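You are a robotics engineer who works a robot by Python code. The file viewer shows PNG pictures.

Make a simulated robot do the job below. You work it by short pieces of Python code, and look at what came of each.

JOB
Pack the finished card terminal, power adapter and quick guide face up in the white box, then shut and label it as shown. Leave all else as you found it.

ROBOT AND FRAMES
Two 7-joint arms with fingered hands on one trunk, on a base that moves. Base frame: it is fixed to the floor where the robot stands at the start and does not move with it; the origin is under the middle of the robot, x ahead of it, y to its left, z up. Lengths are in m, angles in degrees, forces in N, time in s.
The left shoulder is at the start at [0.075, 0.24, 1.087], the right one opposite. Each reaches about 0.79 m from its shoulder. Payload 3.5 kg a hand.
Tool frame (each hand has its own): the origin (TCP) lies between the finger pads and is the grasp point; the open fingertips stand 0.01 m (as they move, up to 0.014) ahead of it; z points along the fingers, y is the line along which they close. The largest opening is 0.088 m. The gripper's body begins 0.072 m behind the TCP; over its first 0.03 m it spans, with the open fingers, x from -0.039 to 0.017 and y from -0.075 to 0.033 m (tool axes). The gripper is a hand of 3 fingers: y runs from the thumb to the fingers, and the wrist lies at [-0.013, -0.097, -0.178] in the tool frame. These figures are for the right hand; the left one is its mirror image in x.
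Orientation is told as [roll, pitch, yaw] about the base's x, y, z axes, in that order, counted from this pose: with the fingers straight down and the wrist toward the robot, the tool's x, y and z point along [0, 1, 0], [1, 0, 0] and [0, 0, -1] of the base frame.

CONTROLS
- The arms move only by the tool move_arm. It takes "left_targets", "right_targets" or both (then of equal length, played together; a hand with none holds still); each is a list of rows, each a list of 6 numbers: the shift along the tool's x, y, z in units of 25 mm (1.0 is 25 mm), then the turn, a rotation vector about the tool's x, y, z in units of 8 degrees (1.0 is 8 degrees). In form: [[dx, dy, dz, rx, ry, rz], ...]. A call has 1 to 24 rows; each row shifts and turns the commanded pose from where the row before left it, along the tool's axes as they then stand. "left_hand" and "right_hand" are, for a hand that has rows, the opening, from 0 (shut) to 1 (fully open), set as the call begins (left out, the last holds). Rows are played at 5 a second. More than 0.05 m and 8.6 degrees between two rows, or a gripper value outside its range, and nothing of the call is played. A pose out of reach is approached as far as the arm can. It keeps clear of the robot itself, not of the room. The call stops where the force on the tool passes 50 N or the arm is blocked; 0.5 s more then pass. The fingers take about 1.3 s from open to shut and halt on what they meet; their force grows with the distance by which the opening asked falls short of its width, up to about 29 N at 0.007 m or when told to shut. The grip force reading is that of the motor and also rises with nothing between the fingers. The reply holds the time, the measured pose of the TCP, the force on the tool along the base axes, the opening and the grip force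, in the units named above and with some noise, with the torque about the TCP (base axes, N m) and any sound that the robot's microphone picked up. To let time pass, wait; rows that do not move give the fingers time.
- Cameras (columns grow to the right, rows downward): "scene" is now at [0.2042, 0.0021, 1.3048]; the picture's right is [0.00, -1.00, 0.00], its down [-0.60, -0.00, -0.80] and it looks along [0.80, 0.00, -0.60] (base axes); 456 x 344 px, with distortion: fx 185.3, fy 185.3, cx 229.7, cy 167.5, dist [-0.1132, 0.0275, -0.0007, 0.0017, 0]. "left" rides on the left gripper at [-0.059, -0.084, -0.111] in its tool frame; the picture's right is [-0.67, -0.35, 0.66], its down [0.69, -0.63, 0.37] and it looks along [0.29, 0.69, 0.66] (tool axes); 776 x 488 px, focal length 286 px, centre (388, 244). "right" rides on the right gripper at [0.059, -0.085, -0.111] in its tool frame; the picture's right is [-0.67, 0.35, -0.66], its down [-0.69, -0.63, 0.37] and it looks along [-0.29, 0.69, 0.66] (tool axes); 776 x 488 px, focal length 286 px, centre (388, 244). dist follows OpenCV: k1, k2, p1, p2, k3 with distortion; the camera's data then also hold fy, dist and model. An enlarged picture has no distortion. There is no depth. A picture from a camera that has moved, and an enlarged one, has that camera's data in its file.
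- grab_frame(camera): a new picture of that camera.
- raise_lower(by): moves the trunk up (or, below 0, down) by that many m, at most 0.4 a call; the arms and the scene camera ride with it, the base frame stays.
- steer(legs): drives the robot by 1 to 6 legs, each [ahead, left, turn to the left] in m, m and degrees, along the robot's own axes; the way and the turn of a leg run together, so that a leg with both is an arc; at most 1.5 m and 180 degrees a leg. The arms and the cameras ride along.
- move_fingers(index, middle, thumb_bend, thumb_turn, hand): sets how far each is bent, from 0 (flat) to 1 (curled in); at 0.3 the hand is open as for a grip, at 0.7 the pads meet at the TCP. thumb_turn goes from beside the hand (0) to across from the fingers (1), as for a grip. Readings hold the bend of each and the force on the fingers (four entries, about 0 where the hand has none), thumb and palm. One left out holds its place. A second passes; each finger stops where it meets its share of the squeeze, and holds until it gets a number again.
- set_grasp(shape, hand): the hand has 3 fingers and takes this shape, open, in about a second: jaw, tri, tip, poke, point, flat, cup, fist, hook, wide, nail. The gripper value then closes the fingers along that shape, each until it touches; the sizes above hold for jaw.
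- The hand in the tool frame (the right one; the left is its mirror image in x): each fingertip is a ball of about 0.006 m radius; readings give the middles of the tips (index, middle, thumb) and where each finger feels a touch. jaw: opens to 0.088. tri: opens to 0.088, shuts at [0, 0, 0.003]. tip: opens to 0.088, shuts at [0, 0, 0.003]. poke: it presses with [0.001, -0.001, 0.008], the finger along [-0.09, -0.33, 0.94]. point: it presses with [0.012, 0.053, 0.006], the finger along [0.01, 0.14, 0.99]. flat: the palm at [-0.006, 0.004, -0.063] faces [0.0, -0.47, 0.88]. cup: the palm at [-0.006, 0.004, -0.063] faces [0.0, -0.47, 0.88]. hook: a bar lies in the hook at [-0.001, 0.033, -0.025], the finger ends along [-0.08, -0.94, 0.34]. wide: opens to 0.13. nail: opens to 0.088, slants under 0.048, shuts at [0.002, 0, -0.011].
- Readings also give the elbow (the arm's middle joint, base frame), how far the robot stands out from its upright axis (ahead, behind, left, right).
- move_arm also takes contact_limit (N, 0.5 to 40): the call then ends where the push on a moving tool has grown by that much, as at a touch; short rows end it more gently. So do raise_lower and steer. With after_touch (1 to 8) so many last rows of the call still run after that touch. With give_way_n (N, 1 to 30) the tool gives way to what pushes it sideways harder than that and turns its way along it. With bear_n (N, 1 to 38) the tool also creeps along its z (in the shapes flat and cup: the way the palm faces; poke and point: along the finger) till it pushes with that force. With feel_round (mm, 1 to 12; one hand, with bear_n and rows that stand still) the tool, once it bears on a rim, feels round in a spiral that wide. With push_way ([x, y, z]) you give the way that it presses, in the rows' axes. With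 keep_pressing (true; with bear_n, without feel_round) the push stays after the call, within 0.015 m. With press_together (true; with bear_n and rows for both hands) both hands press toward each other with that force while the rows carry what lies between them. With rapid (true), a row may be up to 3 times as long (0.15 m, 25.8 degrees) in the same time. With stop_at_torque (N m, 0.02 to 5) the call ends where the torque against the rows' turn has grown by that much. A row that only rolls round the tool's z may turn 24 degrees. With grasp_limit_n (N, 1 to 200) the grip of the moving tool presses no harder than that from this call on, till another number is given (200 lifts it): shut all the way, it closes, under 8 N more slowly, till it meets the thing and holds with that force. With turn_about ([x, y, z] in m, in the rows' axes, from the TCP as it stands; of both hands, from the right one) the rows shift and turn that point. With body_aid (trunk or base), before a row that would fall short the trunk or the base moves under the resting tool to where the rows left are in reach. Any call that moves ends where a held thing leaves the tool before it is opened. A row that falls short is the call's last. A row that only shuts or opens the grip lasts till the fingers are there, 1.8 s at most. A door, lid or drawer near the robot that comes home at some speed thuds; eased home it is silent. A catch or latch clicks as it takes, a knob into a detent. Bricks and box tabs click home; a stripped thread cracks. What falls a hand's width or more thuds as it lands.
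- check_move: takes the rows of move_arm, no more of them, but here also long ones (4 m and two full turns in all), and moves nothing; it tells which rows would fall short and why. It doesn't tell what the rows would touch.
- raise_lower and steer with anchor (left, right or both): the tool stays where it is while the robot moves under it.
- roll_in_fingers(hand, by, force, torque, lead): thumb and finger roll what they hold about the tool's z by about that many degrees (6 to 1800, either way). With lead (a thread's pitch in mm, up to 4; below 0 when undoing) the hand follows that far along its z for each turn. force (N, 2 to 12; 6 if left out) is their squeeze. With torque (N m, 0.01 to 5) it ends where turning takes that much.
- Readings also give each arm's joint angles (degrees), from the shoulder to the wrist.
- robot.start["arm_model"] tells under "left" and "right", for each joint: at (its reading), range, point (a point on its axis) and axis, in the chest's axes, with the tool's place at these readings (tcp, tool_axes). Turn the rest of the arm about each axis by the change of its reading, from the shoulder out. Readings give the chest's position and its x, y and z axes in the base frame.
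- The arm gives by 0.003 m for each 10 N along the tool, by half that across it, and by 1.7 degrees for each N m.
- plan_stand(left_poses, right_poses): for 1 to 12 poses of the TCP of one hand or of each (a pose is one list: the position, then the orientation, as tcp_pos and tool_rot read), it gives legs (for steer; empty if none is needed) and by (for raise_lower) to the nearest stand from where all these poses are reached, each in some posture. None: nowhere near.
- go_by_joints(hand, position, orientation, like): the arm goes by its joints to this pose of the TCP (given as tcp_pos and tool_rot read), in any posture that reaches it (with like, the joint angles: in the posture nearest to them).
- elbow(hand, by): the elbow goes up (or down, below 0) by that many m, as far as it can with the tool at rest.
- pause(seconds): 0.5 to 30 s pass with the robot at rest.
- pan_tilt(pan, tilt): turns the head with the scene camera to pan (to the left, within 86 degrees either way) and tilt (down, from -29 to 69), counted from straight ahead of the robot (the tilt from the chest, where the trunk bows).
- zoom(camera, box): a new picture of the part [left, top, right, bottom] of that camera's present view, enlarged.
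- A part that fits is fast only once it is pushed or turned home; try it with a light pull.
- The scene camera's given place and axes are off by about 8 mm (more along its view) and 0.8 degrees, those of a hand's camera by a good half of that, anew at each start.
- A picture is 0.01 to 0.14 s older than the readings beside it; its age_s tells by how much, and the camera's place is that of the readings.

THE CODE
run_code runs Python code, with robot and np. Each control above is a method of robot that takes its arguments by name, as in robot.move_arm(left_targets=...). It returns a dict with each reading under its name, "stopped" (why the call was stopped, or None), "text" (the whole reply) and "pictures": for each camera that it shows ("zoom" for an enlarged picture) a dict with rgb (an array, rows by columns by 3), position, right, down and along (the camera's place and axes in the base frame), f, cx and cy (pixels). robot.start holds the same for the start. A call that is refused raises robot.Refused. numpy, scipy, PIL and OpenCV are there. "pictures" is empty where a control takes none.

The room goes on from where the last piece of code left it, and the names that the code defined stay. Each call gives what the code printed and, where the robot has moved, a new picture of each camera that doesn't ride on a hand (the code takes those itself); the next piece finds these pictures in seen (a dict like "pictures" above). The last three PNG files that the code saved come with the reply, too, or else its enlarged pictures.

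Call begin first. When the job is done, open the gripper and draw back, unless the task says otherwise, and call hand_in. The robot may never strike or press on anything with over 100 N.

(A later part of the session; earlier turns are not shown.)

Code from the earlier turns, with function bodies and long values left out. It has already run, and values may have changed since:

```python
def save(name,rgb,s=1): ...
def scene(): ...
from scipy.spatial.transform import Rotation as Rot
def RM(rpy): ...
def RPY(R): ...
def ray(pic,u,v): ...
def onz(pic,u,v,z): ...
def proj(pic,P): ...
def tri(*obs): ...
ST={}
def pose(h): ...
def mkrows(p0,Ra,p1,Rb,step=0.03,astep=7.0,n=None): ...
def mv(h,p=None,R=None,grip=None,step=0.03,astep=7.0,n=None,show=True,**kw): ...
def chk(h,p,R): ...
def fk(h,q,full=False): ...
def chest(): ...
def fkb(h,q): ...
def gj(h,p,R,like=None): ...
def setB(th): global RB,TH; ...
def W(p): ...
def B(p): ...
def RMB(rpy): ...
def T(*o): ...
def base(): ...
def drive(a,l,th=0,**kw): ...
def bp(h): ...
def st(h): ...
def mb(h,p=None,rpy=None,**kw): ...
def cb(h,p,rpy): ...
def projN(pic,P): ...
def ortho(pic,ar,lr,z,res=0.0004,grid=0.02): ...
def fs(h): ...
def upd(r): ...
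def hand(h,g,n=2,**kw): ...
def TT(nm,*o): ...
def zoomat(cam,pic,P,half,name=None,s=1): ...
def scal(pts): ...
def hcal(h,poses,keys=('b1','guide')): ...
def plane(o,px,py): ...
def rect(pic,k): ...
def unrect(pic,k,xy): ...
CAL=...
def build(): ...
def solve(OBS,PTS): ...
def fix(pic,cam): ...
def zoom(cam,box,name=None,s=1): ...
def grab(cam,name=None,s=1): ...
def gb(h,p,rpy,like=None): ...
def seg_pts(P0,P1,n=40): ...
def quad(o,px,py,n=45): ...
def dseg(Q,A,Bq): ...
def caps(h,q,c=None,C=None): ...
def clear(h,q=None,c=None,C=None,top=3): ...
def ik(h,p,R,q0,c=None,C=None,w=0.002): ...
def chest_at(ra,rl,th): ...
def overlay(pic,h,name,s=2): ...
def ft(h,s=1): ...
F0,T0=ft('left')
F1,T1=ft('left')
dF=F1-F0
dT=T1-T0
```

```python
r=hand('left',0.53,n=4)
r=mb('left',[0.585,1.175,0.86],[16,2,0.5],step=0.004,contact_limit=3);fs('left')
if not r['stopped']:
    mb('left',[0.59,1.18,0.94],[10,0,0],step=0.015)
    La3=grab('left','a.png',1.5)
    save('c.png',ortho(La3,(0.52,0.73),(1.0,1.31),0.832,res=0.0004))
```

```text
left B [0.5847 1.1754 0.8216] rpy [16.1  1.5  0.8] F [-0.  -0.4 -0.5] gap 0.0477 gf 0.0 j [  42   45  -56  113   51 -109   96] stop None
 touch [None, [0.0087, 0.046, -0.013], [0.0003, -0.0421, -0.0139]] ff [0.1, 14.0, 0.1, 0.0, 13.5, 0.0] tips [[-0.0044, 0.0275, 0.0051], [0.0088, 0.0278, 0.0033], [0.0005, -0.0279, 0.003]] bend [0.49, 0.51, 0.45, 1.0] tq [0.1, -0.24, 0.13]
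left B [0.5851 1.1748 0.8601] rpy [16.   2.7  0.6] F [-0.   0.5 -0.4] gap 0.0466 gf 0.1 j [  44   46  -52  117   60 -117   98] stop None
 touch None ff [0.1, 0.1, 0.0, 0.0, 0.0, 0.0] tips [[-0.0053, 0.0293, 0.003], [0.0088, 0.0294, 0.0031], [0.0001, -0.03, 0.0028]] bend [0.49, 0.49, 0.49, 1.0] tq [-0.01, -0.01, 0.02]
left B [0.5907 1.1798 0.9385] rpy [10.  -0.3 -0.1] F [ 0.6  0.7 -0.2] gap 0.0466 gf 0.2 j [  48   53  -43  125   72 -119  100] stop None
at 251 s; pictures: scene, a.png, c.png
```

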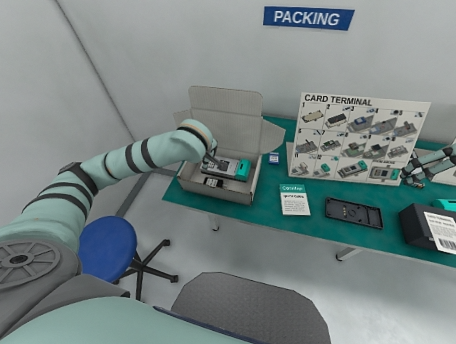

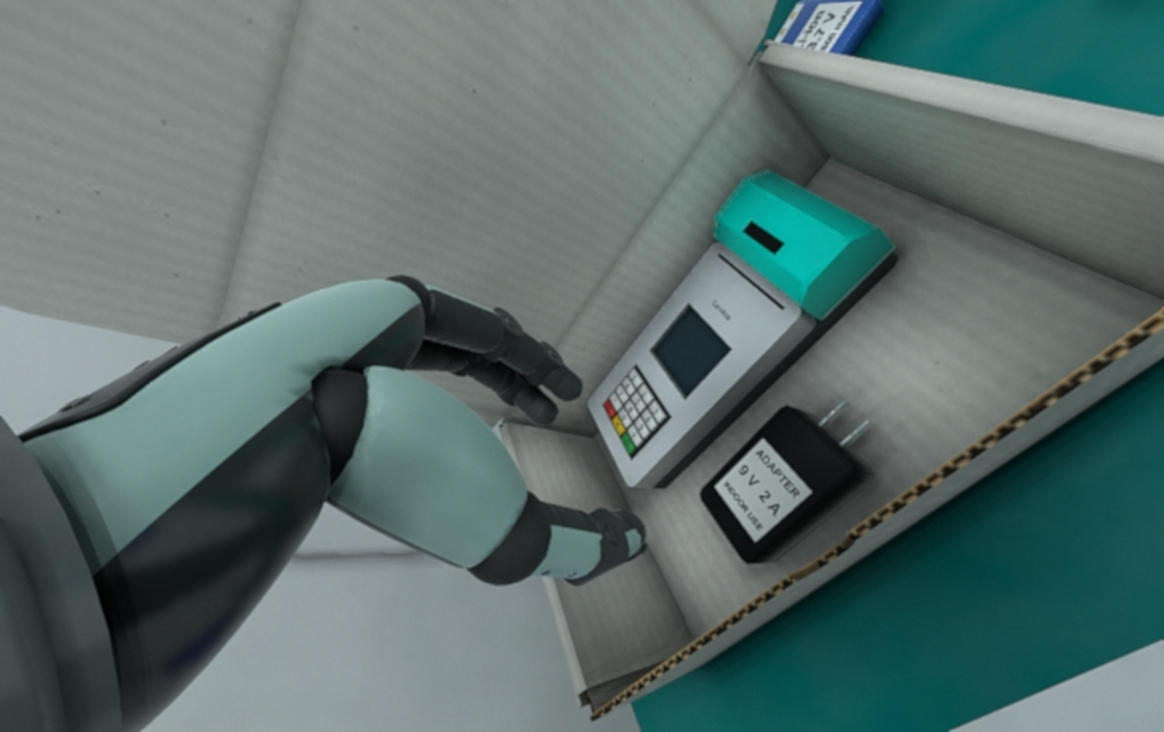

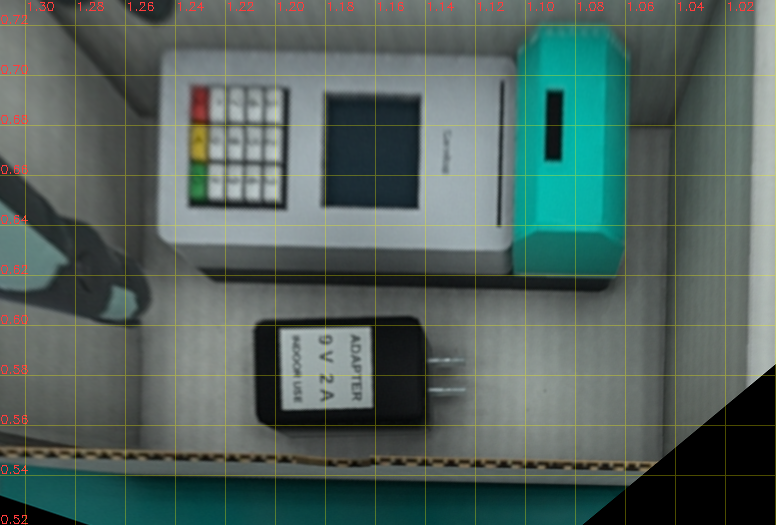

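```python
r=hand('left',0.03,n=2,grasp_limit_n=200)
mb('left',[0.583,1.176,0.87],[0,10,0],step=0.012)
r=mb('left',[0.583,1.176,0.832],[0,10,0],step=0.002,contact_limit=2.5);fs('left')
p,_=bp('left')
```

```text
left B [0.5907 1.1798 0.9382] rpy [10.1 -0.3 -0.1] F [ 0.4 -0.1 -0.2] gap 0.002 gf 0.1 j [  48   53  -43  125   72 -119  100] stop None
 touch None ff [0.1, 0.0, 0.0, 0.1, 0.0, 0.0] tips [[-0.0045, 0.0064, 0.003], [0.0091, 0.0072, 0.0045], [-0.0005, -0.0073, 0.0031]] bend [0.7, 0.69, 0.69, 1.0] tq [0.03, 0.02, 0.02]
left B [0.5828 1.176  0.8711] rpy [-0.1 10.1 -0.3] F [0.2 1.2 0.1] gap 0.002 gf 0.0 j [  40   51  -41  116   71 -102   89] stop None
left B [0.5834 1.1759 0.84  ] rpy [-0.1 10.  -0.3] F [-0.2  0.3  0.4] gap 0.0014 gf 0.1 j [ 38  49 -42 113  65 -98  86] stop stopped in row 18 (left hand): the force on the tool changed by as much as was asked; the commanded pose now lies on the row's line, as far along as the tool got
 touch [[-0.0083, 0.0086, 0.01], None, None] ff [0.8, 0.1, 0.1, 0.1, 0.1, 0.0] tips [[-0.0052, 0.0074, 0.0039], [0.0085, 0.0067, 0.0033], [-0.0005, -0.0073, 0.0031]] bend [0.69, 0.69, 0.7, 1.0] tq [0.01, -0.03, 0.01]
at 259 s; pictures: scene
```

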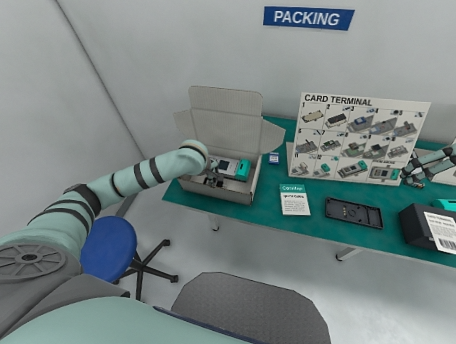

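```python
r=mb('left',[p[0]+0.025,p[1],p[2]],None,n=12,bear_n=3,push_way=[float(x) for x in pose('left')[1].T@np.array([0,0,-1.])]);fs('left')
p,_=bp('left')
mb('left',[p[0]-0.005,1.18,0.94],[0,5,0],step=0.012)
La3=grab('left','a.png',1.5)
save('c.png',ortho(La3,(0.52,0.73),(1.0,1.31),0.832,res=0.0004))
```

```text
left B [0.6085 1.1777 0.8402] rpy [-0.1 10.  -0.2] F [-1.  -0.5  0.4] gap 0.0013 gf 0.0 j [ 40  47 -42 107  65 -95  82] stop None
 touch [None, [0.0093, 0.0228, 0.0011], None] ff [0.0, 1.0, 0.0, 0.1, 0.1, 0.1] tips [[-0.0052, 0.0074, 0.0039], [0.0085, 0.0067, 0.0033], [-0.0005, -0.0073, 0.0031]] bend [0.68, 0.69, 0.69, 1.0] tq [0.05, -0.02, 0.01]
left B [0.6048 1.1779 0.9387] rpy [-0.1  5.   0. ] F [ 0.4 -0.4  0.2] gap 0.0016 gf 0.0 j [  47   54  -38  119   77 -107   92] stop None
at 269 s; pictures: scene, a.png, c.png
```

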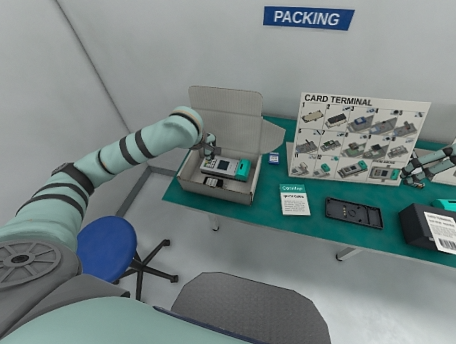

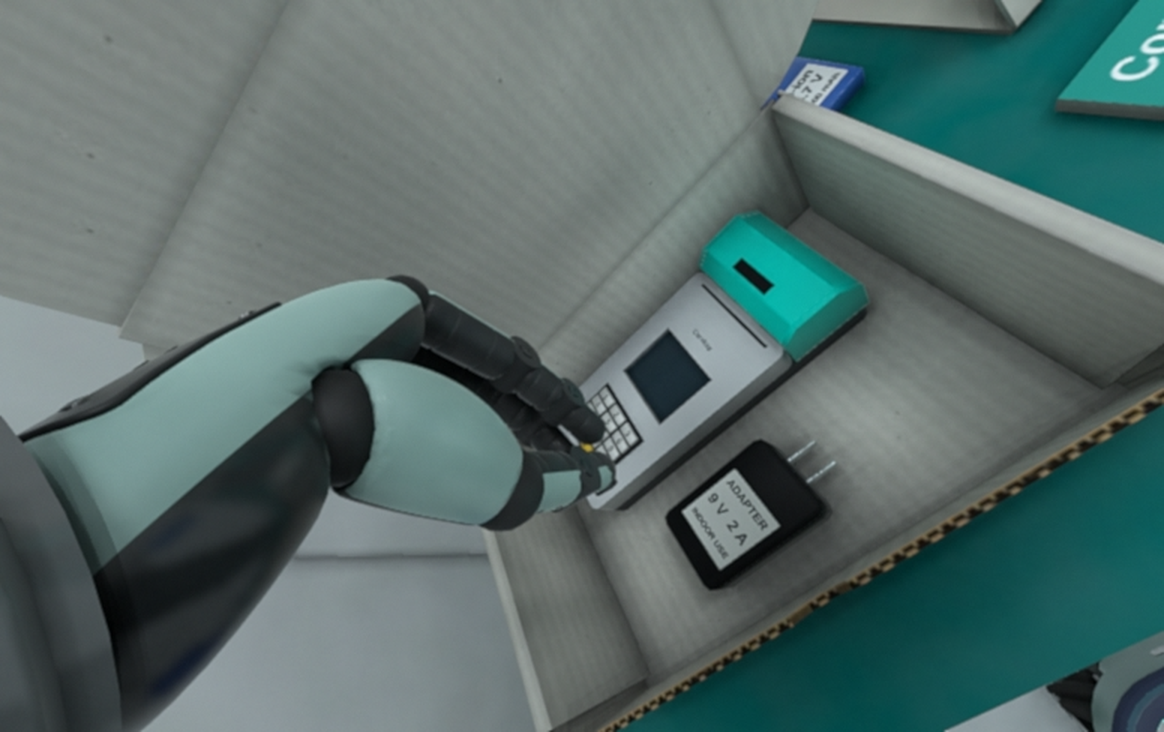

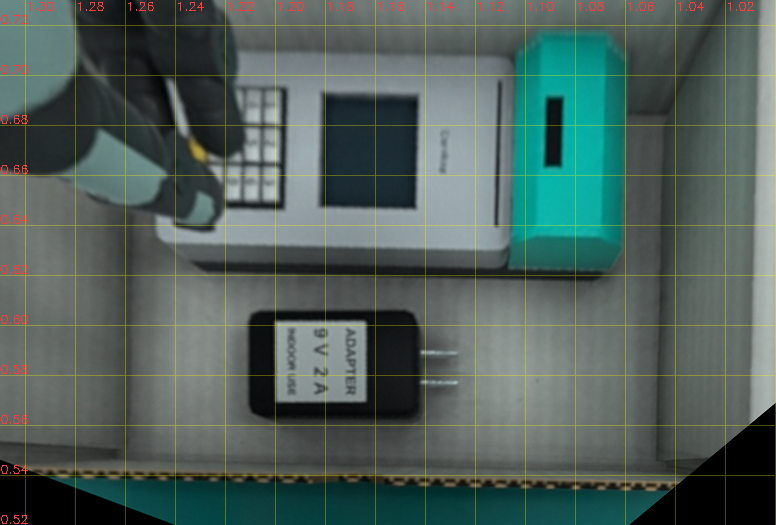

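```python
mb('left',[0.578,1.178,0.86],[0,6,0],step=0.012)
r=mb('left',[0.578,1.178,0.832],[0,6,0],step=0.002,contact_limit=2.5);fs('left')
p,_=bp('left')
for k in range(3):
    F,_=ft('left',0.5)
    if F[2]>2.5: break
    Rl=pose('left')[1];upd(robot.move_arm(left_targets=[list(Rl.T@np.array([0,0,-0.0008])/0.025)+[0,0,0]]))
fs('left')
def rel(h,d,n=1,**kw):
    Rl=pose(h)[1];v=Rl.T@W(d)/0.025/n
    r=upd(robot.move_arm(**{h+'_targets':[[float(x) for x in v]+[0,0,0]]*n},**kw));st(h);return r
rel('left',[0.022,0,0],n=10);fs('left');ft('left',0.5)
p,_=bp('left')
mb('left',[p[0]-0.005,1.18,0.94],[0,5,0],step=0.012)
La3=grab('left','a.png',1.5)
save('c.png',ortho(La3,(0.52,0.73),(1.0,1.31),0.832,res=0.0004))
```

```text
left B [0.577  1.1778 0.8594] rpy [0.3 5.8 0.1] F [-0.  -0.1  0.5] gap 0.0016 gf 0.0 j [ 37  52 -42 119  63 -99  89] stop None
left B [0.5789 1.1782 0.8399] rpy [-0.2  6.2  0.1] F [-0.3 -0.6  0.8] gap 0.0015 gf 0.1 j [ 35  51 -43 116  60 -95  87] stop stopped in row 12 (left hand): the force on the tool changed by as much as was asked; the commanded pose now lies on the row's line, as far along as the tool got
 touch [[-0.0078, 0.0078, 0.0091], None, None] ff [0.9, 0.0, 0.0, 0.0, 0.0, 0.0] tips [[-0.0055, 0.0074, 0.0027], [0.0085, 0.0067, 0.0033], [-0.0005, -0.0073, 0.0031]] bend [0.69, 0.69, 0.7, 1.0] tq [0.0, 0.0, 0.02]
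F [0.4 0.3 0.8] T [-0.014 -0.048  0.   ] r [ 0.043 -0.013 -0.017] [0.5788 1.1782 0.8398]
F [-0.99  0.19  1.5 ] T [-0.033 -0.042 -0.01 ] r [ 0.019 -0.018  0.015] [0.5788 1.1782 0.8398]
F [0.59 0.24 3.6 ] T [-0.015 -0.016 -0.02 ] r [ 0.004 -0.003 -0.   ] [0.579  1.1779 0.8395]
 touch [[-0.0086, 0.0072, 0.0096], [0.0067, 0.0051, 0.0098], None] ff [2.9, 0.3, 0.0, 0.1, 0.0, 0.0] tips [[-0.0044, 0.0063, 0.0032], [0.0085, 0.0067, 0.0033], [-0.0005, -0.0073, 0.0031]] bend [0.7, 0.69, 0.7, 1.0] tq [-0.01, -0.02, -0.02]
left B [0.6007 1.1778 0.8388] rpy [-0.2  6.2  0.1] F [-0.6  1.3  3.9] gap 0.0022 gf 0.0 j [ 38  49 -43 111  60 -93  84] stop None
 touch [[-0.0087, 0.0073, 0.0099], None, None] ff [3.9, 0.1, 0.0, 0.0, 0.1, 0.1] tips [[-0.0054, 0.008, 0.0029], [0.0085, 0.0067, 0.0033], [-0.0005, -0.0073, 0.0031]] bend [0.69, 0.69, 0.7, 1.0] tq [-0.02, -0.01, -0.02]
F [-0.56  0.58  3.7 ] T [-0.029  0.009  0.   ] r [-0.002 -0.007  0.001] [0.6006 1.1776 0.839 ]
left B [0.5948 1.1809 0.9394] rpy [0.3 4.8 0.1] F [-1.5 -1.   0.6] gap 0.0021 gf 0.0 j [  46   56  -38  121   77 -108   94] stop None
at 281 s; pictures: scene, a.png, c.png
```

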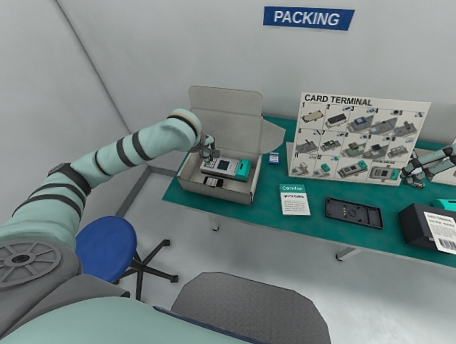

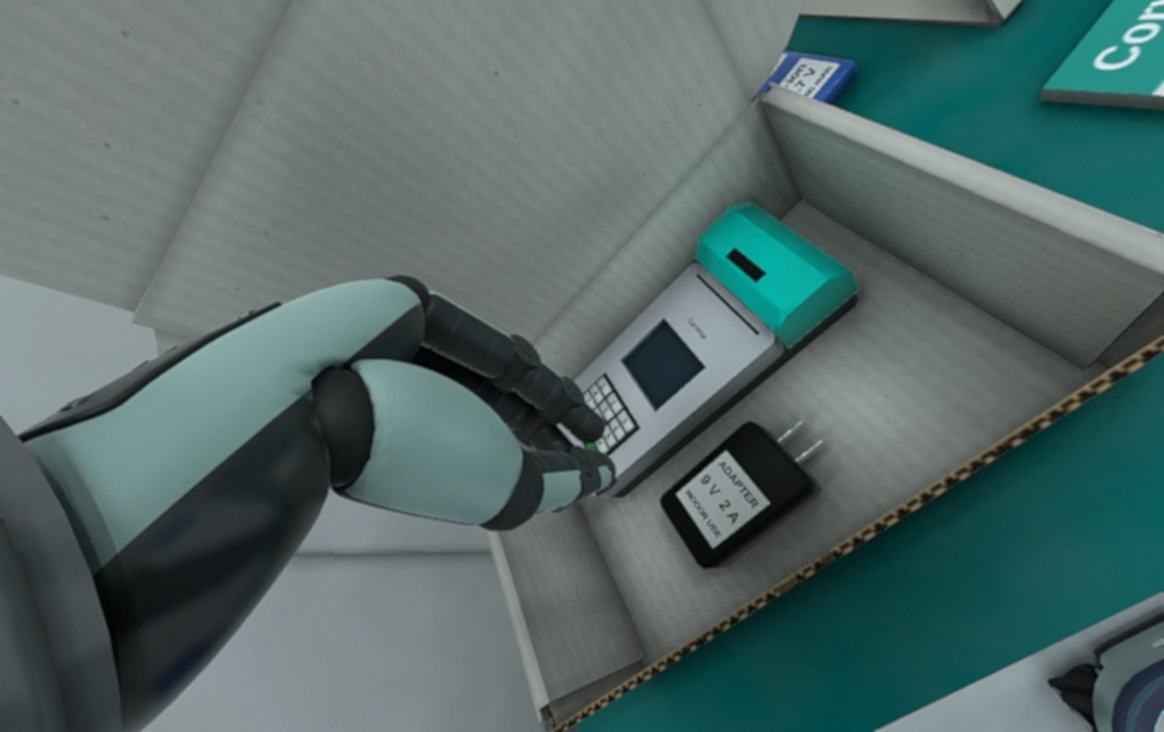

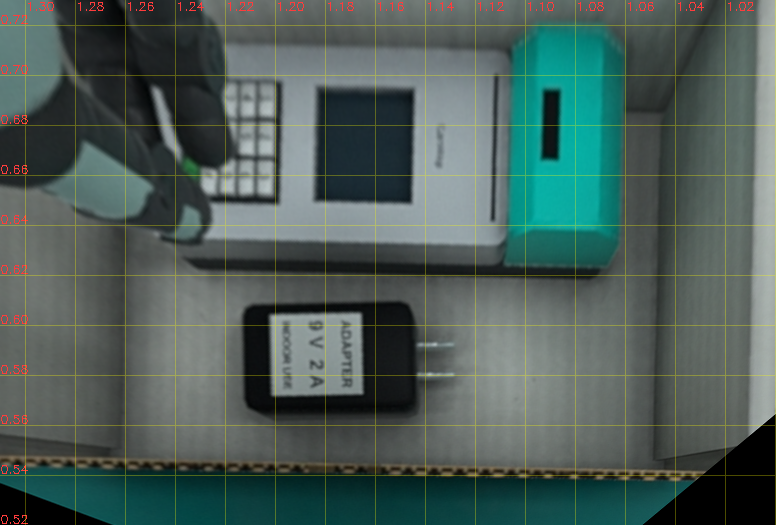

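```python
mb('left',[0.57,1.23,0.97],[0,0,-90],step=0.02)
upd(robot.set_grasp(shape='point',hand='left'));st('left');fs('left')
S=grab('scene');Z=zoomat('scene',S,[0.57,1.22,0.97],55,'b.png',2)
La3=grab('left','a.png',1.5)
```

```text
left B [0.5697 1.2296 0.9697] rpy [ -0.1  -0.3 -90.4] F [ 0.2 -0.2 -0.4] gap 0.0021 gf 0.2 j [  42   61  -22  100  134 -103  -23] stop None
left B [0.5698 1.2292 0.9693] rpy [ -0.1  -0.3 -90.3] F [0.4 0.1 0. ] gap 0.0 gf 0.1 j [  42   61  -23  100  134 -103  -22] stop None
 touch None ff [0.1, 0.1, 0.0, 0.1, 0.0, 0.1] tips [[-0.0127, 0.0556, -0.0019], [0.0083, -0.0064, -0.0478], [-0.0161, 0.0292, -0.0229]] bend [0.26, 0.99, 0.98, 0.59] tq [0.01, 0.0, 0.01]
at 286 s; pictures: scene, b.png, a.png
```

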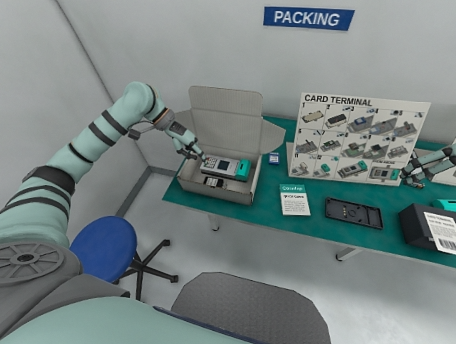

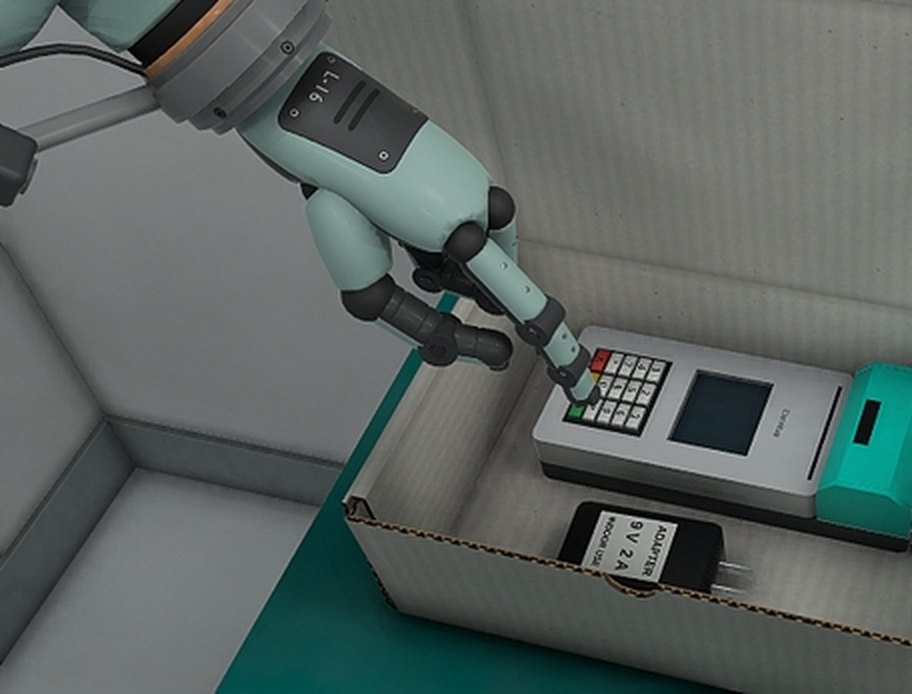

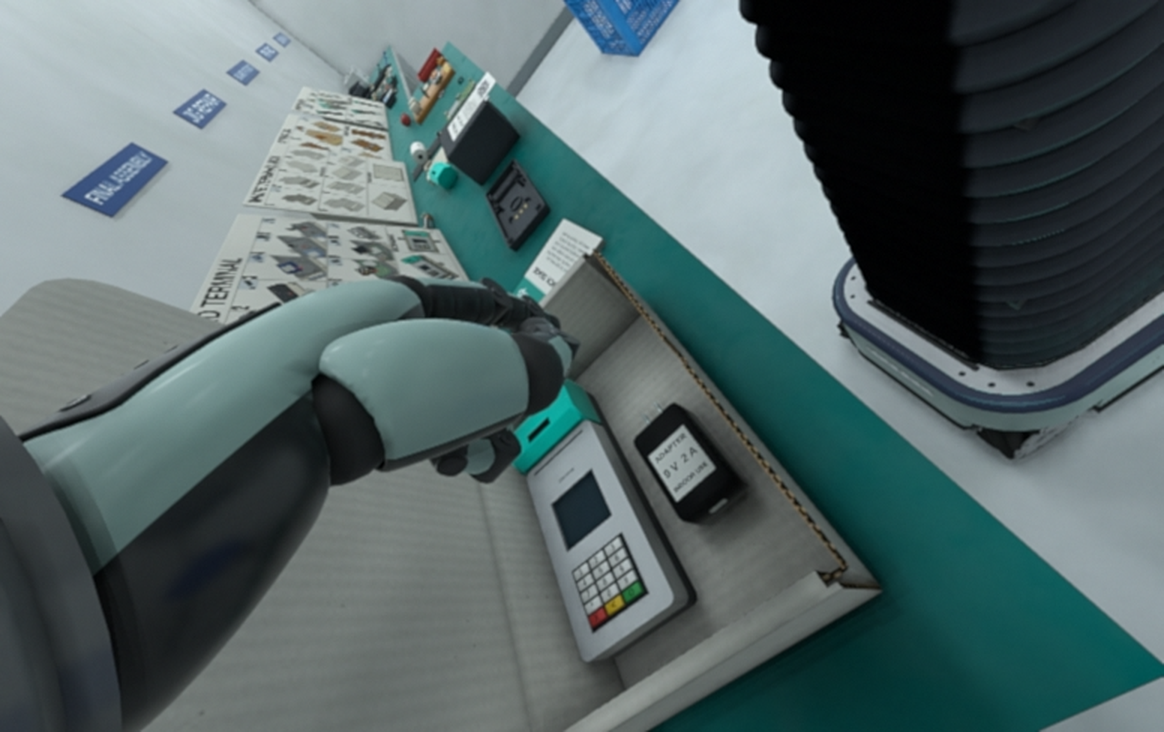

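```python
def Rx(d): return Rot.from_euler('x',d,degrees=True).as_matrix()
def Ry(d): return Rot.from_euler('y',d,degrees=True).as_matrix()
def Rz(d): return Rot.from_euler('z',d,degrees=True).as_matrix()
def mp(h,tp,P,Rb_,**kw):
    if np.ndim(Rb_)==1: Rb_=RM(Rb_)
    return mb(h,np.array(P)-Rb_@np.array(tp),Rb_,**kw)
def tip(h,i=0):
    p,R=pose(h);return B(p+R@np.array(ST[h+'_fingertips'][i]))
TP=[-0.0127,0.0556,-0.0019];Rp=Ry(12)@Rx(12)@RM([0,0,-90])
mp('left',TP,[0.562,1.179,0.90],Rp,step=0.015)
r=mp('left',TP,[0.5605,1.179,0.84],Rp,step=0.004,contact_limit=2.5)
if not r['stopped']: r=mp('left',TP,[0.559,1.179,0.821],Rp,step=0.002,contact_limit=2.5)
fs('left');print(tip('left'))
if tip('left')[2]<0.828:
    z=tip('left')[2]
    r=mp('left',TP,[0.581,1.179,z],Rp,step=0.002,contact_limit=3);print(tip('left'))
    t=tip('left');mp('left',TP,[t[0]-0.005,1.179,z+0.005],Rp)
mp('left',TP,[0.575,1.179,0.93],Rp,step=0.012)
La3=grab('left','a.png',1.5)
save('c.png',ortho(La3,(0.52,0.73),(1.0,1.31),0.832,res=0.0004))
```

```text
left B [0.578  1.2353 0.9068] rpy [-12.3  11.7 -92.5] F [ 0.2 -0.8  0. ] gap 0.0 gf 0.1 j [  50   55  -38   88  132 -112  -17] stop None
left B [0.5738 1.2322 0.8472] rpy [-12.2  11.6 -92.4] F [-0.9  0.5 -0.8] gap 0.0 gf 0.1 j [  45   50  -38   84  124 -107  -24] stop None
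left B [0.5729 1.2343 0.8272] rpy [-12.5  12.1 -92.6] F [-0.7 -0.7 -0.1] gap 0.0803 gf 0.1 j [  44   49  -38   81  121 -106  -26] stop None
 touch [[-0.0065, 0.0509, -0.0091], None, None] ff [0.4, 0.0, 0.0, 0.1, 0.0, 0.1] tips [[-0.0116, 0.0514, -0.0001], [0.0078, -0.006, -0.048], [-0.0149, 0.0264, -0.0228]] bend [0.29, 1.0, 0.99, 0.87] tq [0.0, 0.02, -0.04]
[0.5593 1.1841 0.819 ]
left B [0.5962 1.2333 0.8257] rpy [-12.   11.7 -92.7] F [-2.4 -0.7  1.1] gap 0.0 gf 0.1 j [  47   46  -38   74  121 -107  -29] stop None
[0.582  1.1812 0.8178]
left B [0.5922 1.2353 0.8313] rpy [-12.   11.8 -92.1] F [ 0.8 -0.5 -0.3] gap 0.0806 gf 0.1 j [  47   47  -38   76  122 -107  -28] stop None
left B [0.5888 1.233  0.9376] rpy [-12.4  11.6 -92.2] F [ 0.2  0.2 -0.1] gap 0.0003 gf 0.0 j [  55   56  -39   85  136 -115  -14] stop None
at 300 s; pictures: scene, a.png, c.png
```

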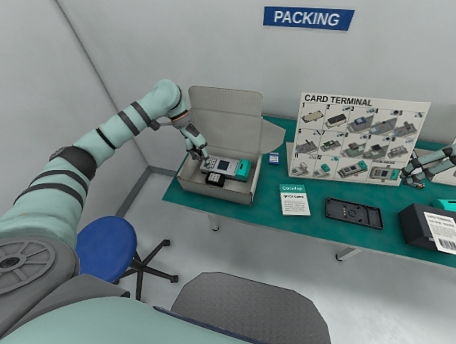

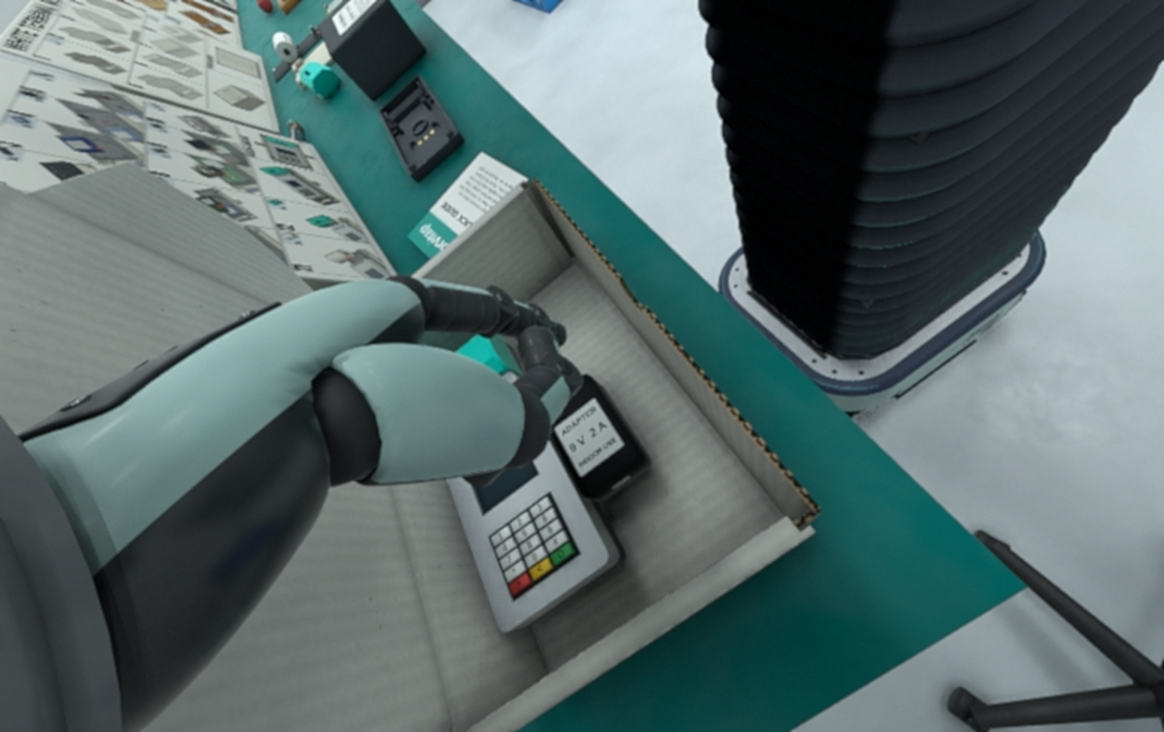

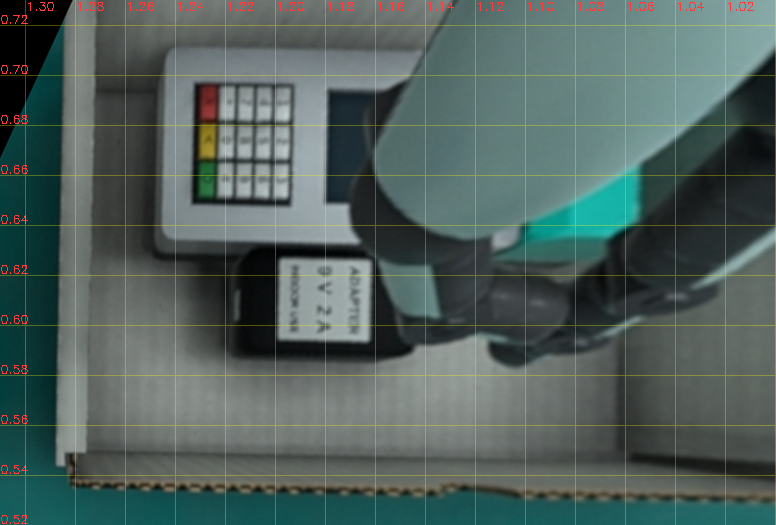

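```python
mb('left',[0.55,1.36,1.03],[0,0,-30],step=0.02)
upd(robot.set_grasp(shape='jaw',hand='left'))
S9=grab('scene');Z9=zoomat('scene',S9,[0.62,1.157,0.87],55,'b.png',2)
L9=grab('left');ZL9=zoomat('left',L9,[0.6,1.157,0.86],170,'a.png',1.5)
save('c.png',np.hstack([ortho(p,(0.52,0.73),(1.0,1.31),0.882,res=0.0005) for p in (Z9,ZL9)]))
```

```text
left B [0.5517 1.3598 1.0313] rpy [ -0.1   0.3 -30.4] F [-0.2  0.1 -0.1] gap 0.0003 gf 0.0 j [  8  92   3 114 116 -67  13] stop None
at 304 s; pictures: scene, b.png, a.png, c.png
```

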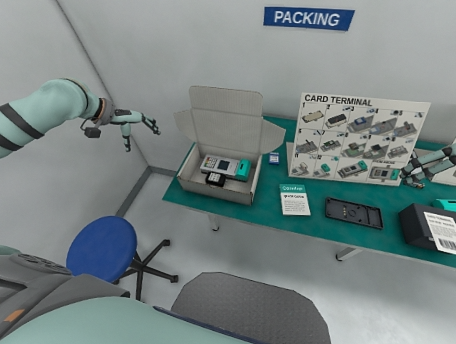

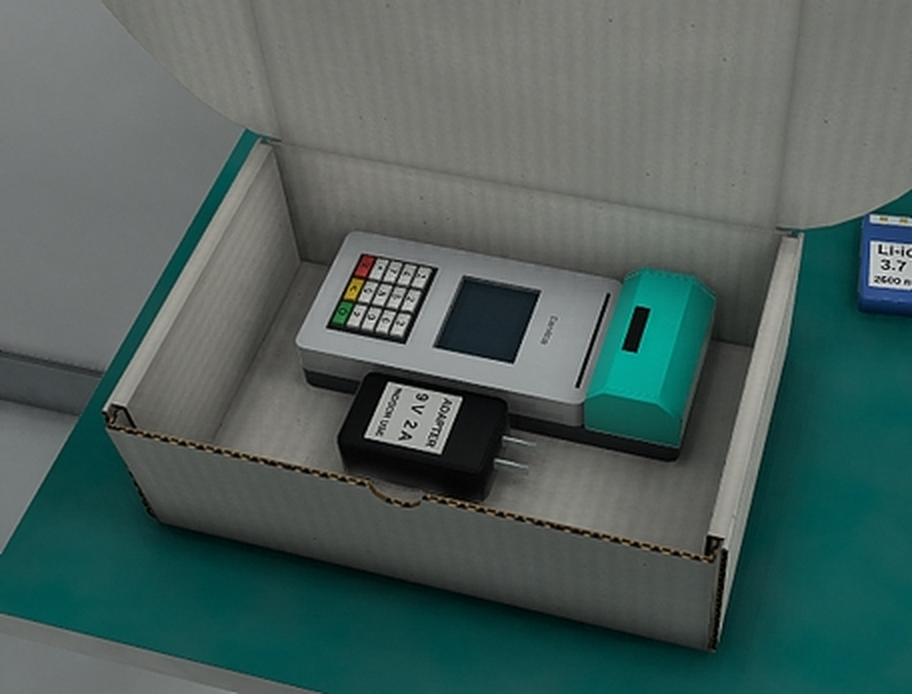

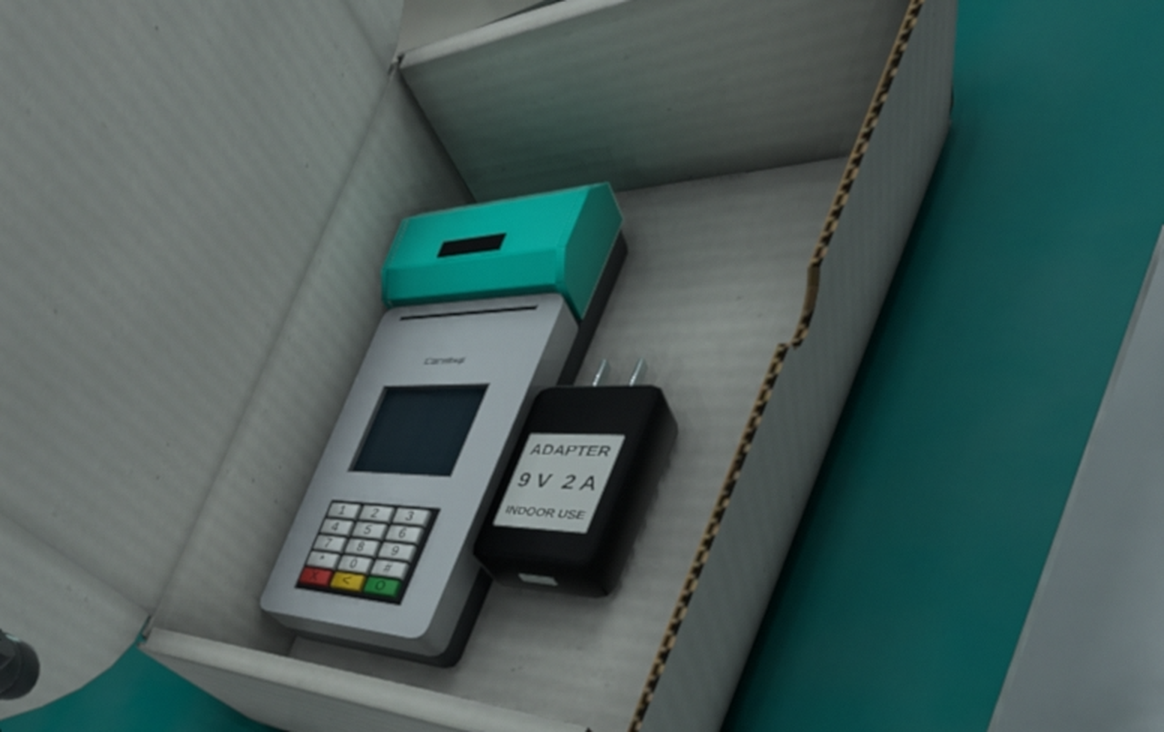

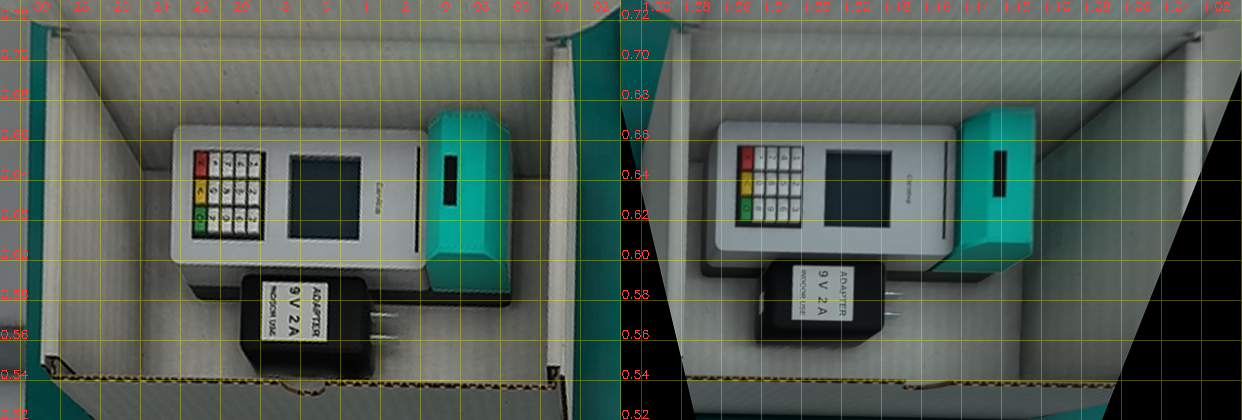

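```python
G=[fix(x[2],x[0]) for x in CAL if x[1]=='guide']
print([ (i,x[0]) for i,x in enumerate([x for x in CAL if x[1]=='guide'])])
Zg=zoomat('scene',S9,[0.6,0.88,0.805],26,'b.png',2)
gA,gB=G[9],G[10]
for nm,*o in [('TL',(gA,1,277,443),(gB,1,55,396)),('TR',(gA,1,206,229),(gB,1,229,86))]: TT(nm,*o)
save('c.png',np.hstack([ortho(p,(0.51,0.69),(0.82,0.97),0.807,res=0.0003,grid=0.01) for p in (Zg,gA)]))
```

```text
[(0, 'scene'), (1, 'scene'), (2, 'scene'), (3, 'scene'), (4, 'scene'), (5, 'left'), (6, 'left'), (7, 'left'), (8, 'left'), (9, 'left'), (10, 'left'), (11, 'scene')]
TL [0.6455 0.9446 0.81  ] [0.0008, 0.0008]
TR [0.6646 0.8554 0.8088] [0.0004, 0.0004]
at 304 s; pictures: b.png, c.png
```

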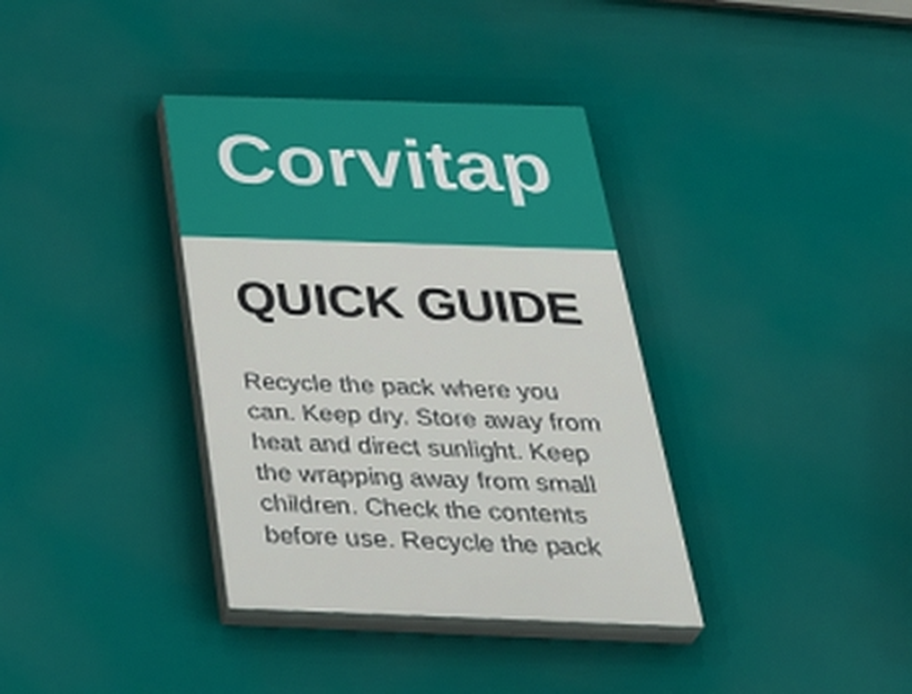

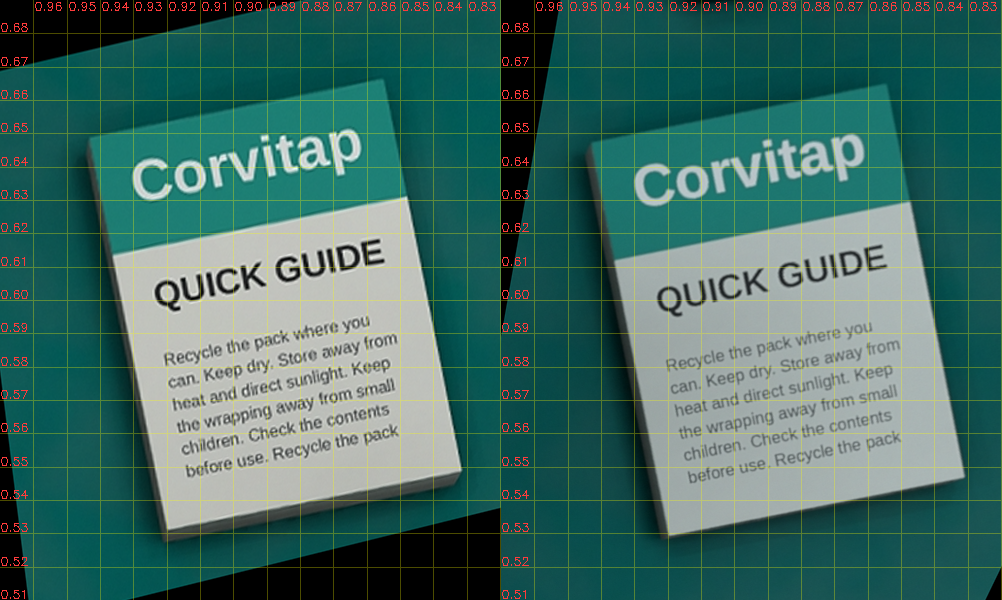

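```python
drive(0.16,1.12,0)
upd(robot.set_grasp(shape='wide',hand='right'));st('right');fs('right')
mb('right',[0.597,0.8875,0.90],[0,0,101.4],grip=0.82);fs('right')
Rh=grab('right','a.png',1.5)
save('c.png',ortho(Rh,(0.51,0.69),(0.82,0.97),0.809,res=0.0003,grid=0.01))
```

```text
base (array([0.1669, 1.1181]), 0.0) None
right B [0.5504 0.8281 1.0997] rpy [ 0.2  0.  94.5] F [0.3 0.3 0.6] gap 0.1191 gf 0.1 j [  47   86  -21  108  161 -104  -23] stop None
 touch None ff [0.1, 0.0, 0.1, 0.0, 0.0, 0.0] tips [[0.0047, 0.0674, -0.0081], [-0.0085, 0.0698, -0.0099], [-0.0004, -0.0704, -0.0126]] bend [0.12, 0.16, 0.0, 1.0] tq [-0.01, 0.01, -0.02]
right B [0.5962 0.8873 0.9007] rpy [  0.3  -0.2 101.2] F [0.4 0.2 0.1] gap 0.1075 gf 0.0 j [ 40  59 -32  98 131 -97 -38] stop None
 touch None ff [0.0, 0.1, 0.0, 0.0, 0.0, 0.0] tips [[0.0053, 0.0584, -0.0026], [-0.0088, 0.0592, -0.0032], [-0.0004, -0.0587, -0.0041]] bend [0.25, 0.24, 0.02, 1.0] tq [-0.01, 0.0, -0.01]
at 309 s; pictures: scene, a.png, c.png
```

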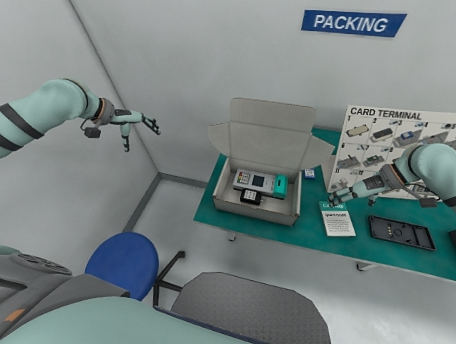

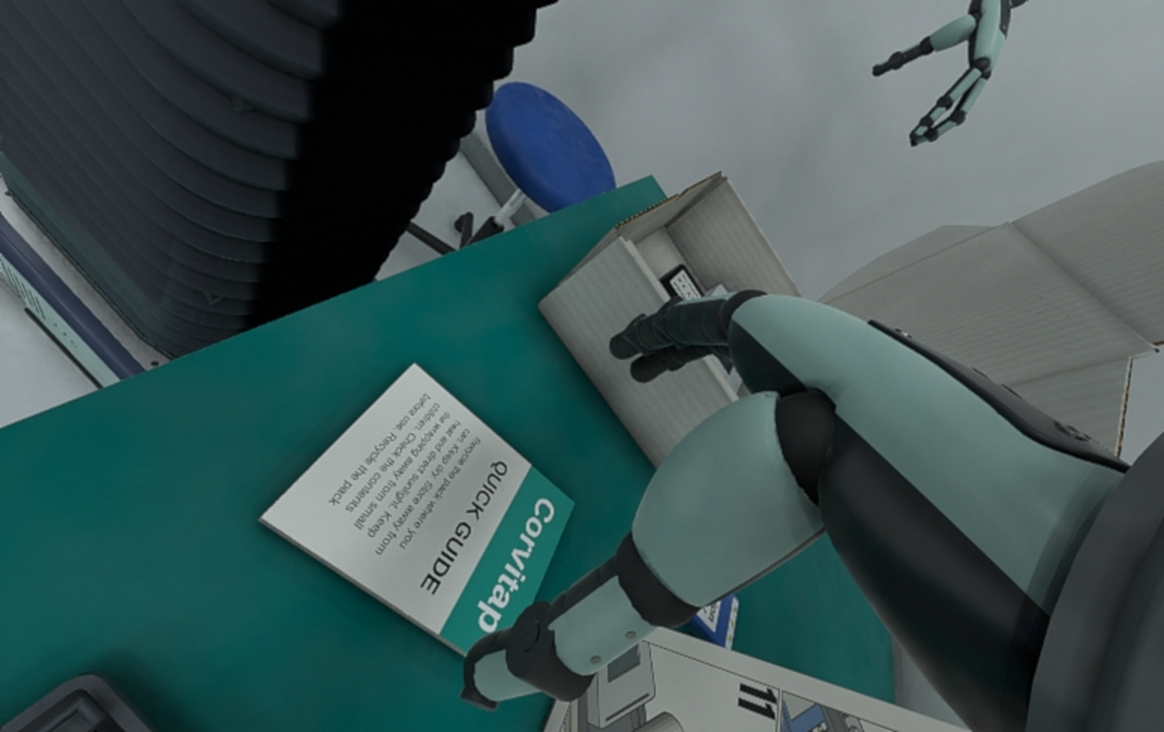

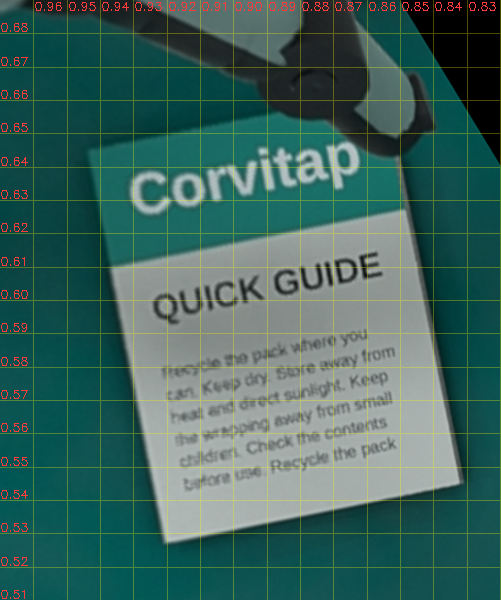

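```python
mb('right',[0.595,0.8875,0.83],[0,0,101.4],grip=0.77,step=0.012);fs('right')
r=mb('right',[0.595,0.8875,0.797],[0,0,101.4],step=0.002,contact_limit=2.5);fs('right')
print([tip('right',i) for i in range(3)])
Rh=grab('right','a.png',1.5)
S=grab('scene');Z=zoomat('scene',S,[0.6,0.89,0.82],30,'b.png',2)
```

```text
right B [0.5962 0.8873 0.8304] rpy [ -0.2   0.2 101.8] F [ 0.   0.  -1.5] gap 0.1012 gf 0.0 j [ 35  53 -34  92 122 -93 -46] stop None
 touch None ff [0.1, 0.0, 0.0, 0.0, 0.0, 0.1] tips [[0.0054, 0.0549, -0.0014], [-0.0097, 0.0557, 0.0], [0.0001, -0.0555, -0.0022]] bend [0.27, 0.26, 0.08, 0.98] tq [0.01, 0.0, -0.02]
right B [0.5962 0.8875 0.8059] rpy [ -0.2   0.2 101.1] F [-0.3 -0.4  2.4] gap 0.1014 gf 0.1 j [ 33  50 -33  89 120 -93 -49] stop stopped in row 14 (right hand): the force on the tool changed by as much as was asked; the commanded pose now lies on the row's line, as far along as the tool got
 touch [None, [-0.0059, 0.0592, 0.0058], None] ff [0.0, 1.0, 0.0, 0.1, 0.0, 0.0] tips [[0.0054, 0.0549, -0.0014], [-0.0097, 0.0557, 0.0], [0.0001, -0.0555, -0.0022]] bend [0.27, 0.26, 0.08, 0.98] tq [0.06, 0.03, 0.03]
[array([0.5803, 0.9403, 0.8071]), array([0.595 , 0.944 , 0.8057]), array([0.6068, 0.833 , 0.8083])]
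at 315 s; pictures: scene, a.png, b.png
```

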